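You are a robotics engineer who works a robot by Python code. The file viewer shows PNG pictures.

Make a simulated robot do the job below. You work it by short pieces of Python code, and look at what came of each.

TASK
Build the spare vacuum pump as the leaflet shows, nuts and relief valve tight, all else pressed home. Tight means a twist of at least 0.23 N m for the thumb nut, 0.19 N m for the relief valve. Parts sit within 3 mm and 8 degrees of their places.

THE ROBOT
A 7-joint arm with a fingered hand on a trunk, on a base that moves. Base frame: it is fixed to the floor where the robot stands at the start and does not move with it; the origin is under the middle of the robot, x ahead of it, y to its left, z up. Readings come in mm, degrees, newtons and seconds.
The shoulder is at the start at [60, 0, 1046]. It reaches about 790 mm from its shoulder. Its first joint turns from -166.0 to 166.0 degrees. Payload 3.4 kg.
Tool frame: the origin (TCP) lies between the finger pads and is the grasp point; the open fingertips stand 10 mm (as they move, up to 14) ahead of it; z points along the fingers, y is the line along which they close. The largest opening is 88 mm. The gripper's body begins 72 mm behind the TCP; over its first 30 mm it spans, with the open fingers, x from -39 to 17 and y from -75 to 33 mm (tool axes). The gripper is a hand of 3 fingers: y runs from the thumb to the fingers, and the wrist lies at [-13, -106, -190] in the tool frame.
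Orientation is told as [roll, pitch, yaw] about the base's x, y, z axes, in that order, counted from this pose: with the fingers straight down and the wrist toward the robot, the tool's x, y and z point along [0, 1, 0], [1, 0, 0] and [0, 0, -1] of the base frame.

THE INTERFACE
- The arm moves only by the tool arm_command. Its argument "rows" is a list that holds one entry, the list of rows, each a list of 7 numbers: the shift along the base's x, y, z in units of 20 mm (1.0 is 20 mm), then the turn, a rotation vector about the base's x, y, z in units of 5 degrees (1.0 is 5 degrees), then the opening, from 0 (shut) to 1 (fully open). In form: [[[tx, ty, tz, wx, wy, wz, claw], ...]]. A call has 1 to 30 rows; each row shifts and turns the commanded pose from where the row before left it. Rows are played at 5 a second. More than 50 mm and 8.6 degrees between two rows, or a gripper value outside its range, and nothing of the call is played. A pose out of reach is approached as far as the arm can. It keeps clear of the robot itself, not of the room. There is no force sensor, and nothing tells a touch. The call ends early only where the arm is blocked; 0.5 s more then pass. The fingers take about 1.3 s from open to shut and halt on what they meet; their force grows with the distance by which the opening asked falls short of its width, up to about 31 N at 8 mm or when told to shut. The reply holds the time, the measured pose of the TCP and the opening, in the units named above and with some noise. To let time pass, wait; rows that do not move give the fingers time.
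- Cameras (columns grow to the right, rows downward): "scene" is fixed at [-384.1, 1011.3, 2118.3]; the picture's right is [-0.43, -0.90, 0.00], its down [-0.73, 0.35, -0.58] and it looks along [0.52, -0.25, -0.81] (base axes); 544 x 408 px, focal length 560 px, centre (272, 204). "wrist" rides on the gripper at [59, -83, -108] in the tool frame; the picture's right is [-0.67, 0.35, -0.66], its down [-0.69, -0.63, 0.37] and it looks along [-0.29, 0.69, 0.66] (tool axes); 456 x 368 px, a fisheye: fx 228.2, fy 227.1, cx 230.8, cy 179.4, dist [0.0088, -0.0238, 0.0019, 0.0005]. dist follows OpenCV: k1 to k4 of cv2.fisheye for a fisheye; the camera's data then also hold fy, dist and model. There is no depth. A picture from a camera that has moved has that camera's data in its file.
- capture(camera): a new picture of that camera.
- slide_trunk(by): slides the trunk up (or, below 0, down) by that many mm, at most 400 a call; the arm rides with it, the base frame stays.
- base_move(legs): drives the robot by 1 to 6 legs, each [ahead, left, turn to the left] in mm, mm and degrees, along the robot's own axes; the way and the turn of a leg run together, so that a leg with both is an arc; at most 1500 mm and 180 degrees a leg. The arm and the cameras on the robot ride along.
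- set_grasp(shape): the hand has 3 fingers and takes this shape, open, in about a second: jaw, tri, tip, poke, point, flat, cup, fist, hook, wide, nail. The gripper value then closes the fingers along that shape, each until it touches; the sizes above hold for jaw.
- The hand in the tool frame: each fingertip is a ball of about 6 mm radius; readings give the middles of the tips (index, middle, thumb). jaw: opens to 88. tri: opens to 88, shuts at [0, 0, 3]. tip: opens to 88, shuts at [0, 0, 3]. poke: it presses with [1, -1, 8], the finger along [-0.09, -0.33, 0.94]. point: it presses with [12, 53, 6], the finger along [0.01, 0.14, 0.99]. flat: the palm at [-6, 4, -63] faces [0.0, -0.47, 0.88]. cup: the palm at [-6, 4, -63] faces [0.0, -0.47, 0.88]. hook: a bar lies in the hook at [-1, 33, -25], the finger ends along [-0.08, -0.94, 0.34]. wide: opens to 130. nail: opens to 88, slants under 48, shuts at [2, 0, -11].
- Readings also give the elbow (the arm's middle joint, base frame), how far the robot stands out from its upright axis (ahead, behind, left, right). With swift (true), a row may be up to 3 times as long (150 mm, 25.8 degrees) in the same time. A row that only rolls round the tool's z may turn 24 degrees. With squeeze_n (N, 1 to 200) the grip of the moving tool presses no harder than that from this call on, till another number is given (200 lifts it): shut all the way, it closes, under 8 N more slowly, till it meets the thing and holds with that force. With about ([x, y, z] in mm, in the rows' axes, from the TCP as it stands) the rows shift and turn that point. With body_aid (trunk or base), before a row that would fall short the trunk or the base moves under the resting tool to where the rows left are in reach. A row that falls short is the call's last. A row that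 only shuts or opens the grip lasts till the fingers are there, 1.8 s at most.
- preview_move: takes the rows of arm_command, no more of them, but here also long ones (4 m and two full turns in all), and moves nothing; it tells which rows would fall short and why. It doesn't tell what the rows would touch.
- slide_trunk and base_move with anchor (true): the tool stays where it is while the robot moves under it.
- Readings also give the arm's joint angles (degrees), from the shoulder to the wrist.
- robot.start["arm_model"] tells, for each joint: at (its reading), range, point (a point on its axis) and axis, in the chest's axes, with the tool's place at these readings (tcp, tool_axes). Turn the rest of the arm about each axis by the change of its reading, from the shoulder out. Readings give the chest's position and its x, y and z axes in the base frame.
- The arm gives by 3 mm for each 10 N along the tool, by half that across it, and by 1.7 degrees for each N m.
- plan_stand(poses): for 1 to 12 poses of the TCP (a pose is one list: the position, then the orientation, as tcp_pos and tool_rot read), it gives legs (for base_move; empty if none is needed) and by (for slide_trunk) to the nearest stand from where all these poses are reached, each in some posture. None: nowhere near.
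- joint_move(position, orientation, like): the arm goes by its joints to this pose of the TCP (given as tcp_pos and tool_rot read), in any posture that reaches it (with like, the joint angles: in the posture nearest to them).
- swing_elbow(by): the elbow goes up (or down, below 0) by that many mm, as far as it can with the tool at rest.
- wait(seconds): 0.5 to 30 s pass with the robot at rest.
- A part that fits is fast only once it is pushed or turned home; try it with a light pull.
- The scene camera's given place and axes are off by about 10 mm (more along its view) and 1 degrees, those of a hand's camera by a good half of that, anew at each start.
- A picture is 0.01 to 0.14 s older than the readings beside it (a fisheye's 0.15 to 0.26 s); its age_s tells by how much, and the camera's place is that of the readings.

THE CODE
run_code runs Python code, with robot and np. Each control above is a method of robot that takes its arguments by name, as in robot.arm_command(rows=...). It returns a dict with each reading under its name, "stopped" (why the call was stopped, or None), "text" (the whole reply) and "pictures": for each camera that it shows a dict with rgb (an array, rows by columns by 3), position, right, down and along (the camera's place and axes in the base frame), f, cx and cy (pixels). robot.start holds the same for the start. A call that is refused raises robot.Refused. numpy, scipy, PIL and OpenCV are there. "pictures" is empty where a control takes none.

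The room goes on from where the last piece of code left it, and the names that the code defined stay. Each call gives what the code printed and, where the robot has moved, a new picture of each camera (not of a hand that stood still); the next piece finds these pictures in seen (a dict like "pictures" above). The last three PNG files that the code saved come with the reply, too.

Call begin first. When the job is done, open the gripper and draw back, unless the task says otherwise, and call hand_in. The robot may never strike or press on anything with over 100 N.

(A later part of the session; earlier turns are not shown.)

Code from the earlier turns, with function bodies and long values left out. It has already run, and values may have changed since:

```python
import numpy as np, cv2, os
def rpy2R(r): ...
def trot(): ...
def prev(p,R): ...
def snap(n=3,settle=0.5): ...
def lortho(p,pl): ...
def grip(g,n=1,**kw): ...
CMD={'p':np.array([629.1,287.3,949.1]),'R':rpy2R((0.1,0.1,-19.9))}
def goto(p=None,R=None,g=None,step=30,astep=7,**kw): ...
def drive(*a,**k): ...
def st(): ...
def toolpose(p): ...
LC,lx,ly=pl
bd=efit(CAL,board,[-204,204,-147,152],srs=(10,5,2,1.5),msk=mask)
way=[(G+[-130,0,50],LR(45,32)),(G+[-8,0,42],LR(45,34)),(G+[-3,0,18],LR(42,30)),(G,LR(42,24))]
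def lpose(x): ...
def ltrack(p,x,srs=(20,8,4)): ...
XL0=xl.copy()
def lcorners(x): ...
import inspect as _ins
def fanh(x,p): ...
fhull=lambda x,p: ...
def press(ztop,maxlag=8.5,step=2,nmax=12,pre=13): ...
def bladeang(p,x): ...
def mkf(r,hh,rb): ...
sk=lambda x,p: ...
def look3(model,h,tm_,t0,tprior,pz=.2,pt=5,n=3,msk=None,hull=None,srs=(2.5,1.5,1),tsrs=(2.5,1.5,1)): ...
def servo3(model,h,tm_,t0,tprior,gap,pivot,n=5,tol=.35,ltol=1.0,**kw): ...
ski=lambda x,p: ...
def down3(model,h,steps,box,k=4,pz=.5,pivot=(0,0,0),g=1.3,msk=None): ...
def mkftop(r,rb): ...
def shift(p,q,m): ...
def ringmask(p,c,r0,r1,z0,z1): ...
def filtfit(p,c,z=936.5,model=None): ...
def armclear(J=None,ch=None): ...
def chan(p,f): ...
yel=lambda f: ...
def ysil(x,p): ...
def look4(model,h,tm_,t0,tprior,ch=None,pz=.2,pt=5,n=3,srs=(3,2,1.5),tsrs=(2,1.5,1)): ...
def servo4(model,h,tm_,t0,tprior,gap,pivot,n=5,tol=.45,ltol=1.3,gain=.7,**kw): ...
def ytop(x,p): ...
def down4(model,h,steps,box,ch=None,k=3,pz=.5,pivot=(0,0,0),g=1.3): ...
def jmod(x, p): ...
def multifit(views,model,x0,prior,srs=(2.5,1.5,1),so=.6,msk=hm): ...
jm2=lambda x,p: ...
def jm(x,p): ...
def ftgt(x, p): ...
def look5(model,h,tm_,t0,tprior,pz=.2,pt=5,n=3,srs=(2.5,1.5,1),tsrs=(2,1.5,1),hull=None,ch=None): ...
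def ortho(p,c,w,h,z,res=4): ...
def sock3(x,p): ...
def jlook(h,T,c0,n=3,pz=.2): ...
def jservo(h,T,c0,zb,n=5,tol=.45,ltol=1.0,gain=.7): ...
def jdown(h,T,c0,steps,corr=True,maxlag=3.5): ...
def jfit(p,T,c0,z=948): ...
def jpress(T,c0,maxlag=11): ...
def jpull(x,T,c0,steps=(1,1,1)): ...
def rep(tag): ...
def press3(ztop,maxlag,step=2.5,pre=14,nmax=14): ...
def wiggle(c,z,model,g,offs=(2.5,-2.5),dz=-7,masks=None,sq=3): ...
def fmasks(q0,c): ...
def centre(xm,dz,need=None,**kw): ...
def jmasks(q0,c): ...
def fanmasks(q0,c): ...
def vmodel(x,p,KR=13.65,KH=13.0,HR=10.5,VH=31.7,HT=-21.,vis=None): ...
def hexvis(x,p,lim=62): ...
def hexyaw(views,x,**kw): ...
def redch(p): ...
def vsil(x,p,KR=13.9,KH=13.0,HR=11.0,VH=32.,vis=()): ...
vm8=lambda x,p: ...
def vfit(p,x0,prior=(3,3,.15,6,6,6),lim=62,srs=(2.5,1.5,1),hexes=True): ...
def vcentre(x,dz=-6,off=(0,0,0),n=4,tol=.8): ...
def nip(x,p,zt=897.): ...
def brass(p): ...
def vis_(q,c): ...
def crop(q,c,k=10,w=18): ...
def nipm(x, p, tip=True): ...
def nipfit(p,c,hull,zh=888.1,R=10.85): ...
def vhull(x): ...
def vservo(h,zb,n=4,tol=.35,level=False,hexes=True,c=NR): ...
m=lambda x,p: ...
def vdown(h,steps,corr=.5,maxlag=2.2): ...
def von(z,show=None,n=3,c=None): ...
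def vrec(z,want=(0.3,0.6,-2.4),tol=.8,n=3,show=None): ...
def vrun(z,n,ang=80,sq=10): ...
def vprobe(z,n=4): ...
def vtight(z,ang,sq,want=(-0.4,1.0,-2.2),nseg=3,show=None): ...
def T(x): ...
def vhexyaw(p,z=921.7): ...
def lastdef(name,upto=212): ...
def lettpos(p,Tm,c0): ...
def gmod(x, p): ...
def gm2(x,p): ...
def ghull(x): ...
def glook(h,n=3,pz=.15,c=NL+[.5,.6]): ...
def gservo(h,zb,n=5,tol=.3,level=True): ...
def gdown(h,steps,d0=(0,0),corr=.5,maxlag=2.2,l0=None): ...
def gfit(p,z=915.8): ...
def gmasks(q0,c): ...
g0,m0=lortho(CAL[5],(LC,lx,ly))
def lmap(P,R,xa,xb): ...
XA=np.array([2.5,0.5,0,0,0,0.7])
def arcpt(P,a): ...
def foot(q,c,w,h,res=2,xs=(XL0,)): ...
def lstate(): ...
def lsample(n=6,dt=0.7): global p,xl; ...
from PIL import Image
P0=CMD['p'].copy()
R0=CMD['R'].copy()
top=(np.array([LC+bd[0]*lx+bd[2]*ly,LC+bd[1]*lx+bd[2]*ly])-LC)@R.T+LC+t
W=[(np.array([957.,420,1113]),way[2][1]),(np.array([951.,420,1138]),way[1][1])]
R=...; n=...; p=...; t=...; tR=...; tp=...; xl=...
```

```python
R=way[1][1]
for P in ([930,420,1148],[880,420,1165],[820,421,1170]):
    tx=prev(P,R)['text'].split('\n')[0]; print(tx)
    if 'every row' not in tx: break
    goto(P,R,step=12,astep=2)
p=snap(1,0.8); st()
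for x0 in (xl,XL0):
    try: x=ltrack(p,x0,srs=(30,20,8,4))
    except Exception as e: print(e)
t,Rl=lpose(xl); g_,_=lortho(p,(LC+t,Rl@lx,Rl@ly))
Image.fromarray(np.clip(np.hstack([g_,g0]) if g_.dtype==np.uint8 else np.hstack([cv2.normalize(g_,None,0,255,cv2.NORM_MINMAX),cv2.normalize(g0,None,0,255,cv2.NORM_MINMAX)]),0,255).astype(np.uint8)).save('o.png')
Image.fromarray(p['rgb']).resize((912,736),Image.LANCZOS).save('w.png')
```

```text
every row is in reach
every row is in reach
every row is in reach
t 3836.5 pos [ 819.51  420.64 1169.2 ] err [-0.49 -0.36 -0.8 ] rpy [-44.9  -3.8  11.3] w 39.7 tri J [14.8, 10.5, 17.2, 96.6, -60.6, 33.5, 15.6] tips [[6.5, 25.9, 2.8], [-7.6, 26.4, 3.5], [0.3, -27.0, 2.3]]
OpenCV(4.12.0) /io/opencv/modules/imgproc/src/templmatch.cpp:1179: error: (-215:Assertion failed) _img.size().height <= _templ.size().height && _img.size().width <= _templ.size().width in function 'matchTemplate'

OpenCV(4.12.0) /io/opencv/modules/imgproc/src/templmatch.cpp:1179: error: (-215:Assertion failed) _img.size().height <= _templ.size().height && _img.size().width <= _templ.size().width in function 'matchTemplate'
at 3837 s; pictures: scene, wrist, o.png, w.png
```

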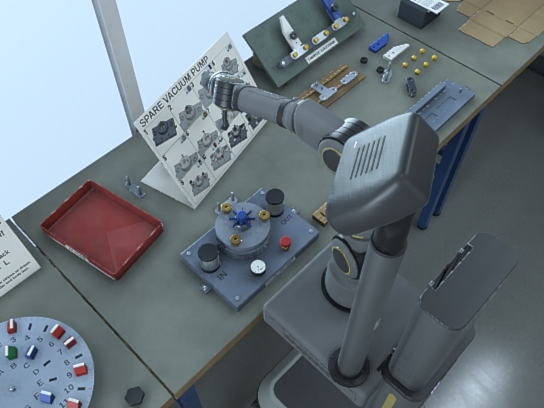

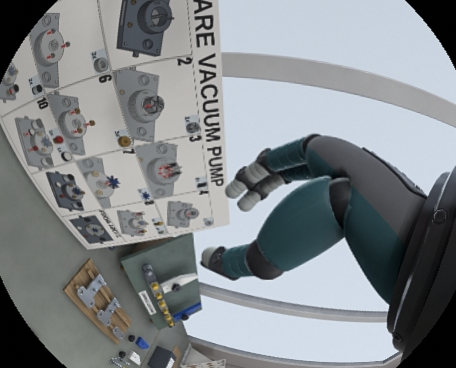

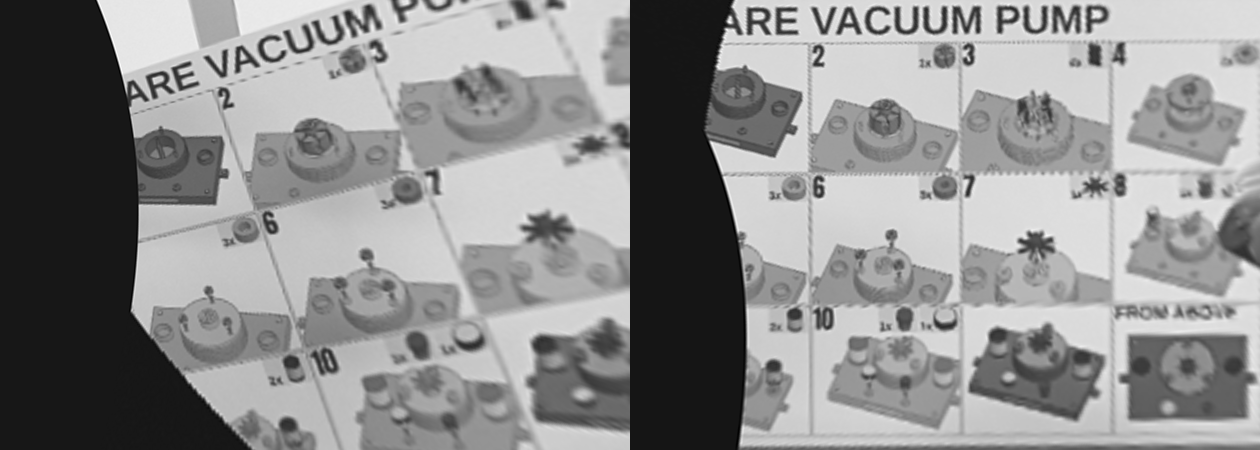

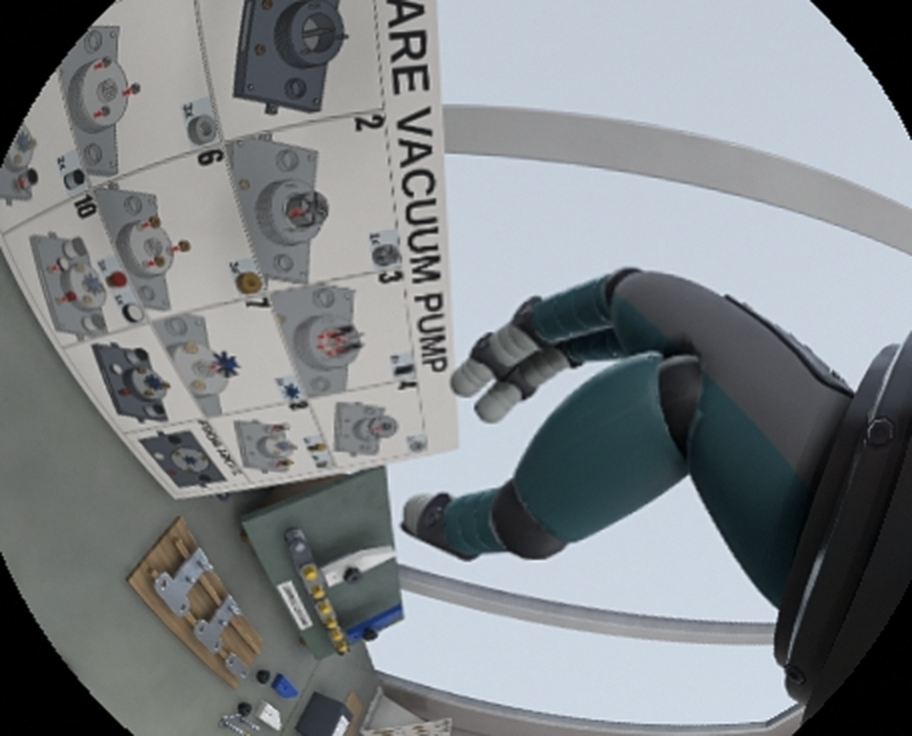

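```python
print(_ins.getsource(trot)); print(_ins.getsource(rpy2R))
R0=np.array([[0.,1,0],[1,0,0],[0,0,-1]])
print(trot().round(3), CMD['R'].round(3))
import types
fs=[v for v in list(globals().values()) if isinstance(v,types.FunctionType) and v.__globals__ is globals()]
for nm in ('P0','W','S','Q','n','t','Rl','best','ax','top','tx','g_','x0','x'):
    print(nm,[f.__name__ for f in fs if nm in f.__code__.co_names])
p=snap(2,0.5); xl=ltrack(p,xl); print(lstate(), xl-XL0)
```

```text
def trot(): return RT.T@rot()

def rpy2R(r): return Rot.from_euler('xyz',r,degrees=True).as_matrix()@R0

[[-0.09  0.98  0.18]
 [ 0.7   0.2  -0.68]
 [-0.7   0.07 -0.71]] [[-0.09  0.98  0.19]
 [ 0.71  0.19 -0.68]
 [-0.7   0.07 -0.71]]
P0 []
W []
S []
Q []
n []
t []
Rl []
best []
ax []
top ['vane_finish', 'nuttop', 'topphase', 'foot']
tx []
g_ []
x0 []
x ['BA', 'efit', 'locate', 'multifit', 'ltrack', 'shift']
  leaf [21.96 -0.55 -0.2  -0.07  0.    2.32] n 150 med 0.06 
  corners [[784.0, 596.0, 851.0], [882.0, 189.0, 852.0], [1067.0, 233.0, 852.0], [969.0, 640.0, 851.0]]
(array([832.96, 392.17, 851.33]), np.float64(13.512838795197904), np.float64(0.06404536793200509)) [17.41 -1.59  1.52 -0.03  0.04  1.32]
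at 3837 s; pictures: scene, wrist
```

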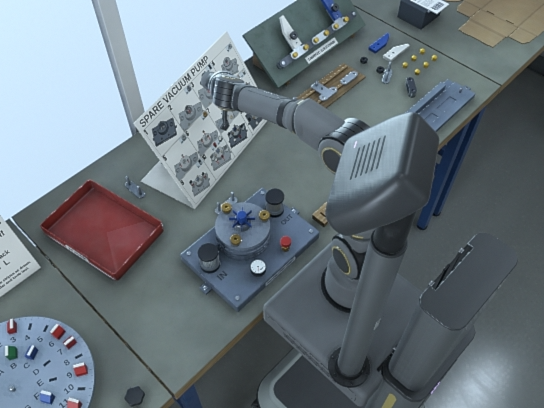

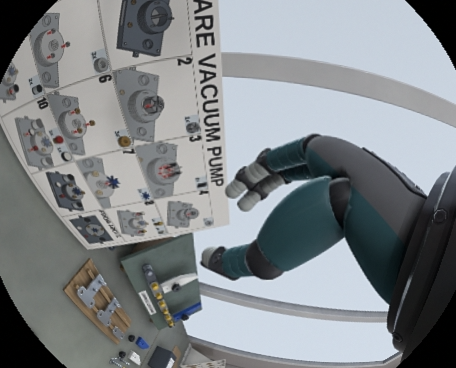

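```python
for P,rp in (([760,425,1215],None),([660,480,1235],[0,0,0])):
    Rr=CMD['R'] if rp is None else rpy2R(rp)
    tx=prev(P,Rr)['text'].split('\n')[0]; print(tx)
    if 'every row' not in tx: break
    goto(P,Rr,step=20,astep=5); st()
grip(1,3); p=snap(3,0.8); st()
Image.fromarray(p['rgb']).resize((1368,1104),Image.LANCZOS).save('w.png')
```

```text
every row is in reach
t 3838.7 pos [ 760.93  425.57 1212.9 ] err [ 0.93  0.57 -2.1 ] rpy [-44.9  -3.8  11.4] w 39.7 tri J [16.4, -4.3, 16.9, 104.9, -47.4, 34.9, 4.3] tips [[6.5, 25.9, 2.8], [-7.6, 26.4, 3.5], [0.3, -27.0, 2.3]]
every row is in reach
t 3841.3 pos [ 661.07  478.6  1232.9 ] err [ 1.07 -1.4  -2.1 ] rpy [0.  0.  0.4] w 39.7 tri J [14.9, -17.0, 2.8, 103.6, 9.6, 57.3, -14.7] tips [[6.5, 25.9, 2.8], [-7.6, 26.4, 3.5], [0.3, -27.0, 2.3]]
t 3843.8 pos [ 660.72  478.51 1232.8 ] err [ 0.72 -1.49 -2.2 ] rpy [ 0.  -0.1  0.2] w 80.8 tri J [14.8, -17.0, 2.8, 103.6, 9.6, 57.4, -14.7] tips [[6.8, 50.1, 1.7], [-7.4, 51.0, 2.5], [-0.5, -50.8, 0.7]]
at 3845 s; pictures: scene, wrist, w.png
```

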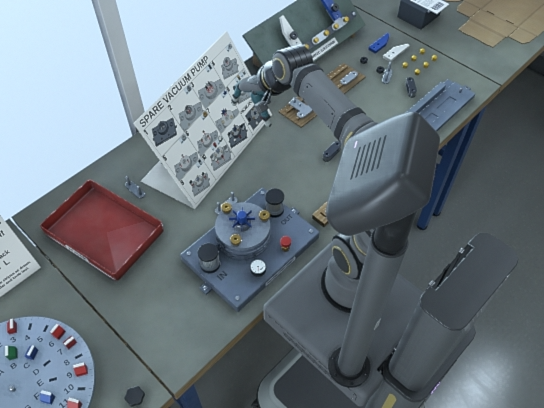

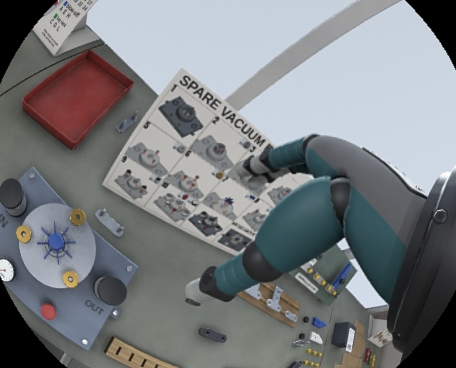

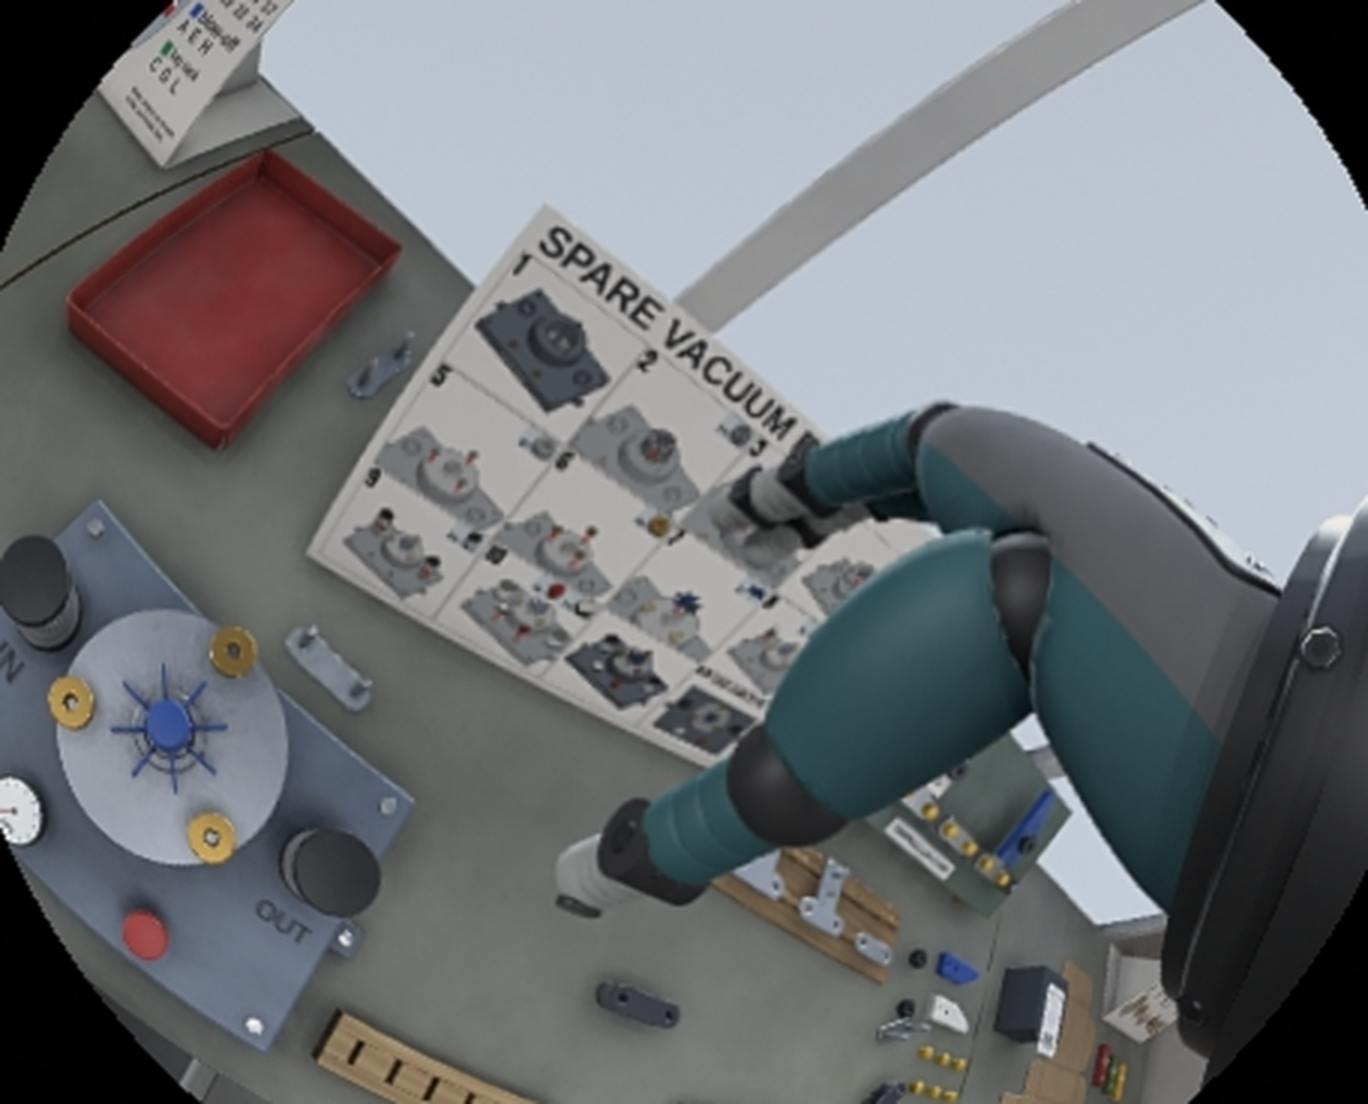

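```python
drive(40,517,0); st()
p=snap(3,1.0)
ims=[robot.capture(camera='scene')['pictures']['scene']['rgb'] for i in range(4)]
now=np.mean(ims,0).astype(np.uint8); s0=robot.start['pictures']['scene']['rgb']
Image.fromarray(now).resize((1360,1020),Image.LANCZOS).save('now.png')
Image.fromarray(s0).resize((1360,1020),Image.LANCZOS).save('start.png')
Image.fromarray(p['rgb']).resize((1368,1104),Image.LANCZOS).save('w.png')
```

```text
base [ 38.42 516.24   0.3 ] [488.0, 280.0, 268.0, 280.0]
t 3850.1 pos [ 464.8   479.91 1233.2 ] err [0. 0. 0.] rpy [0.  0.  0.3] w 80.8 tri J [14.8, -17.0, 2.8, 103.6, 9.6, 57.4, -14.7] tips [[6.8, 50.1, 1.7], [-7.4, 51.0, 2.5], [-0.5, -50.8, 0.7]]
at 3855 s; pictures: scene, wrist, now.png, start.png, w.png
```

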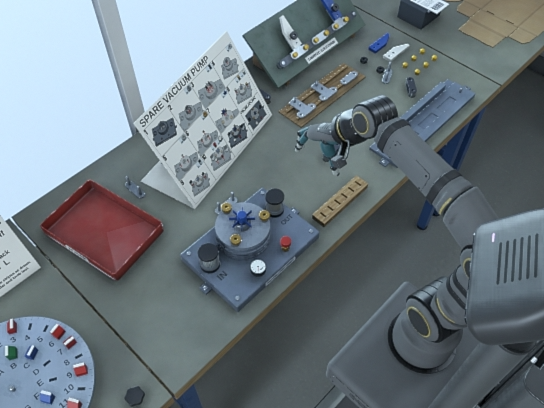

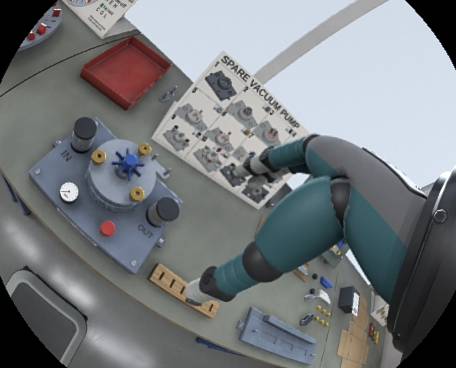

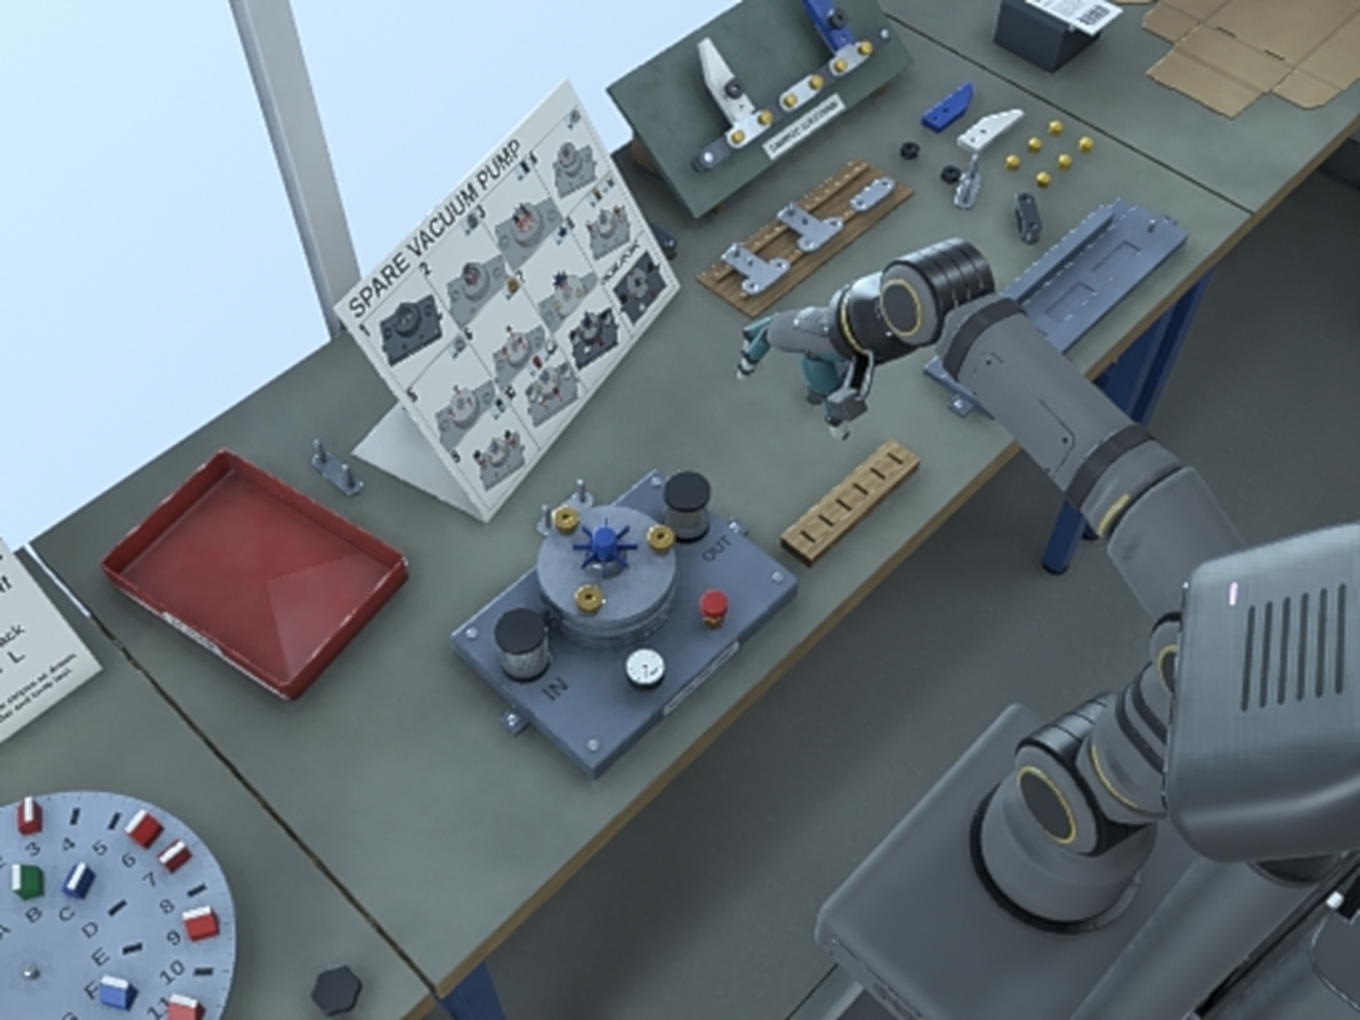

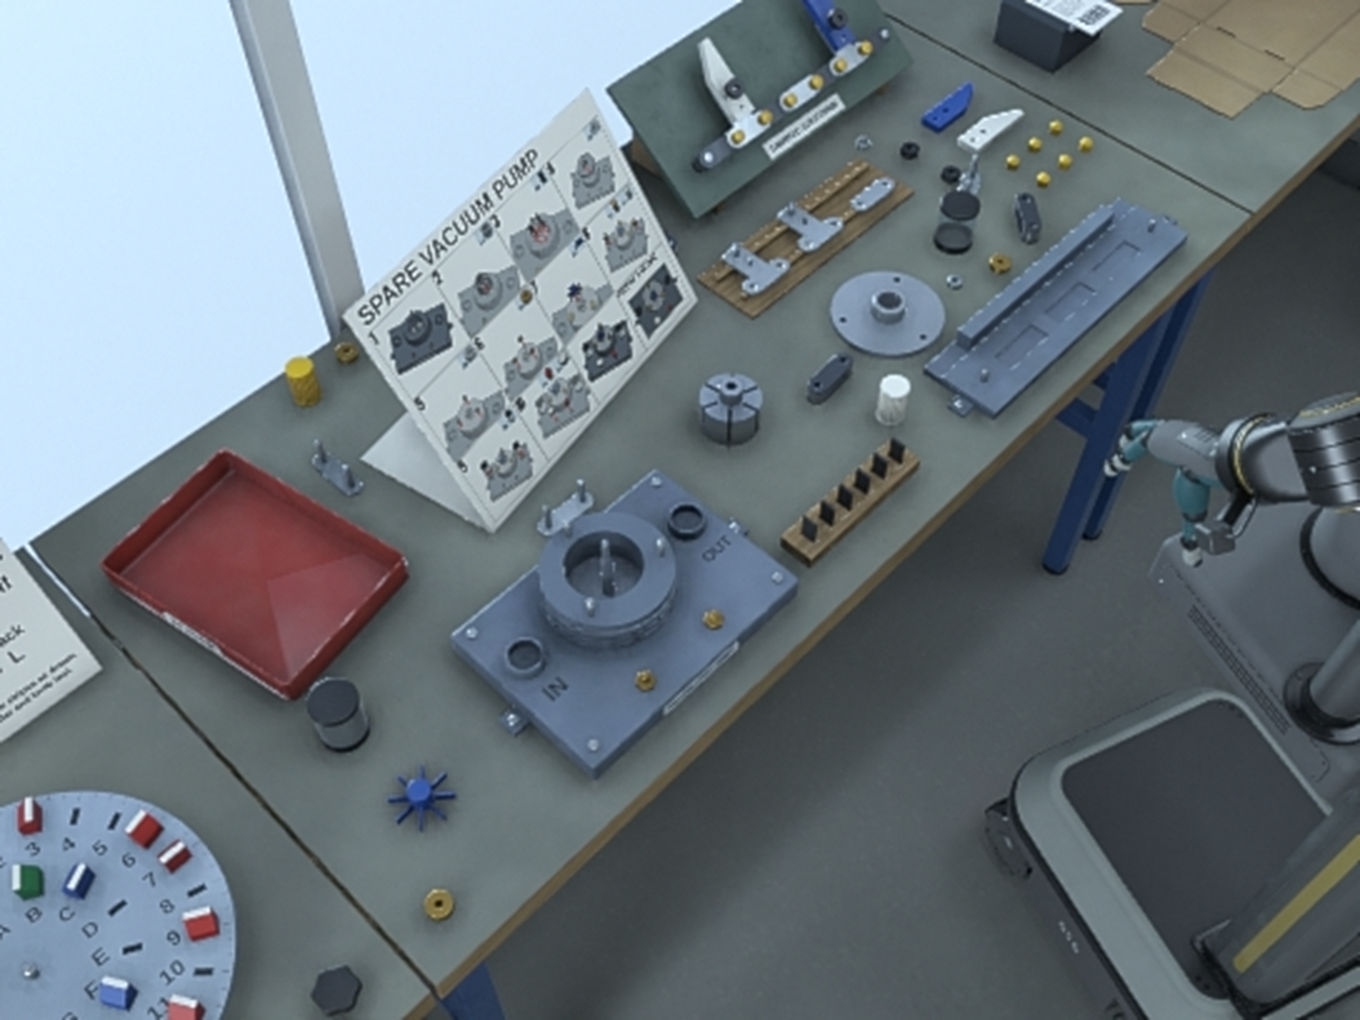

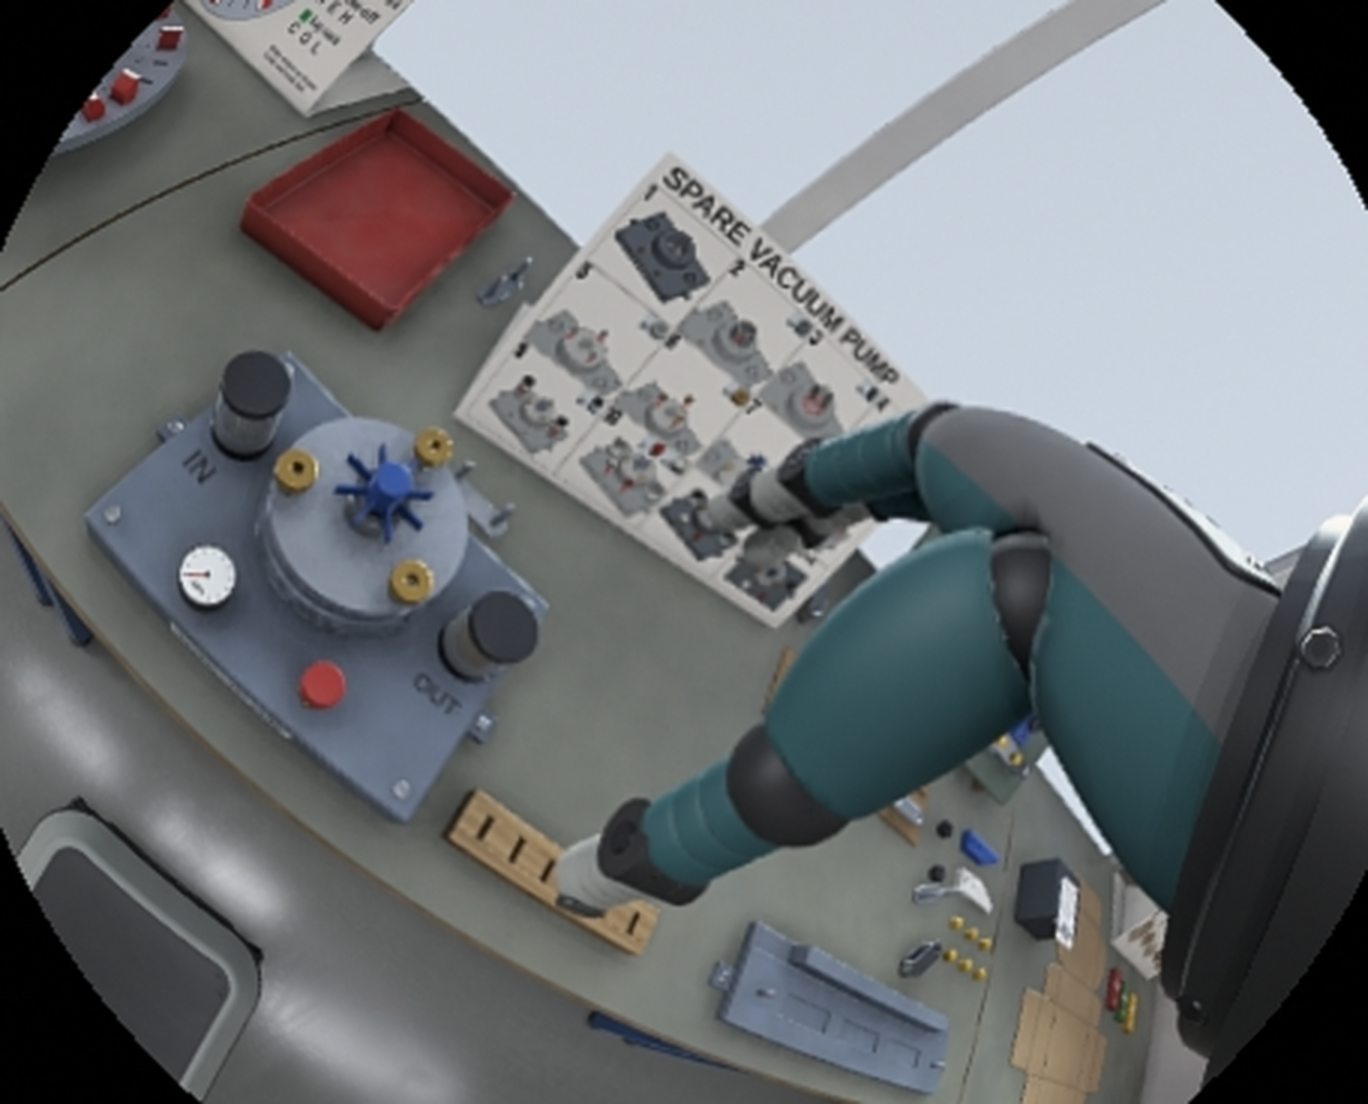

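Request:
hand_in()

```text
Handed in.
```

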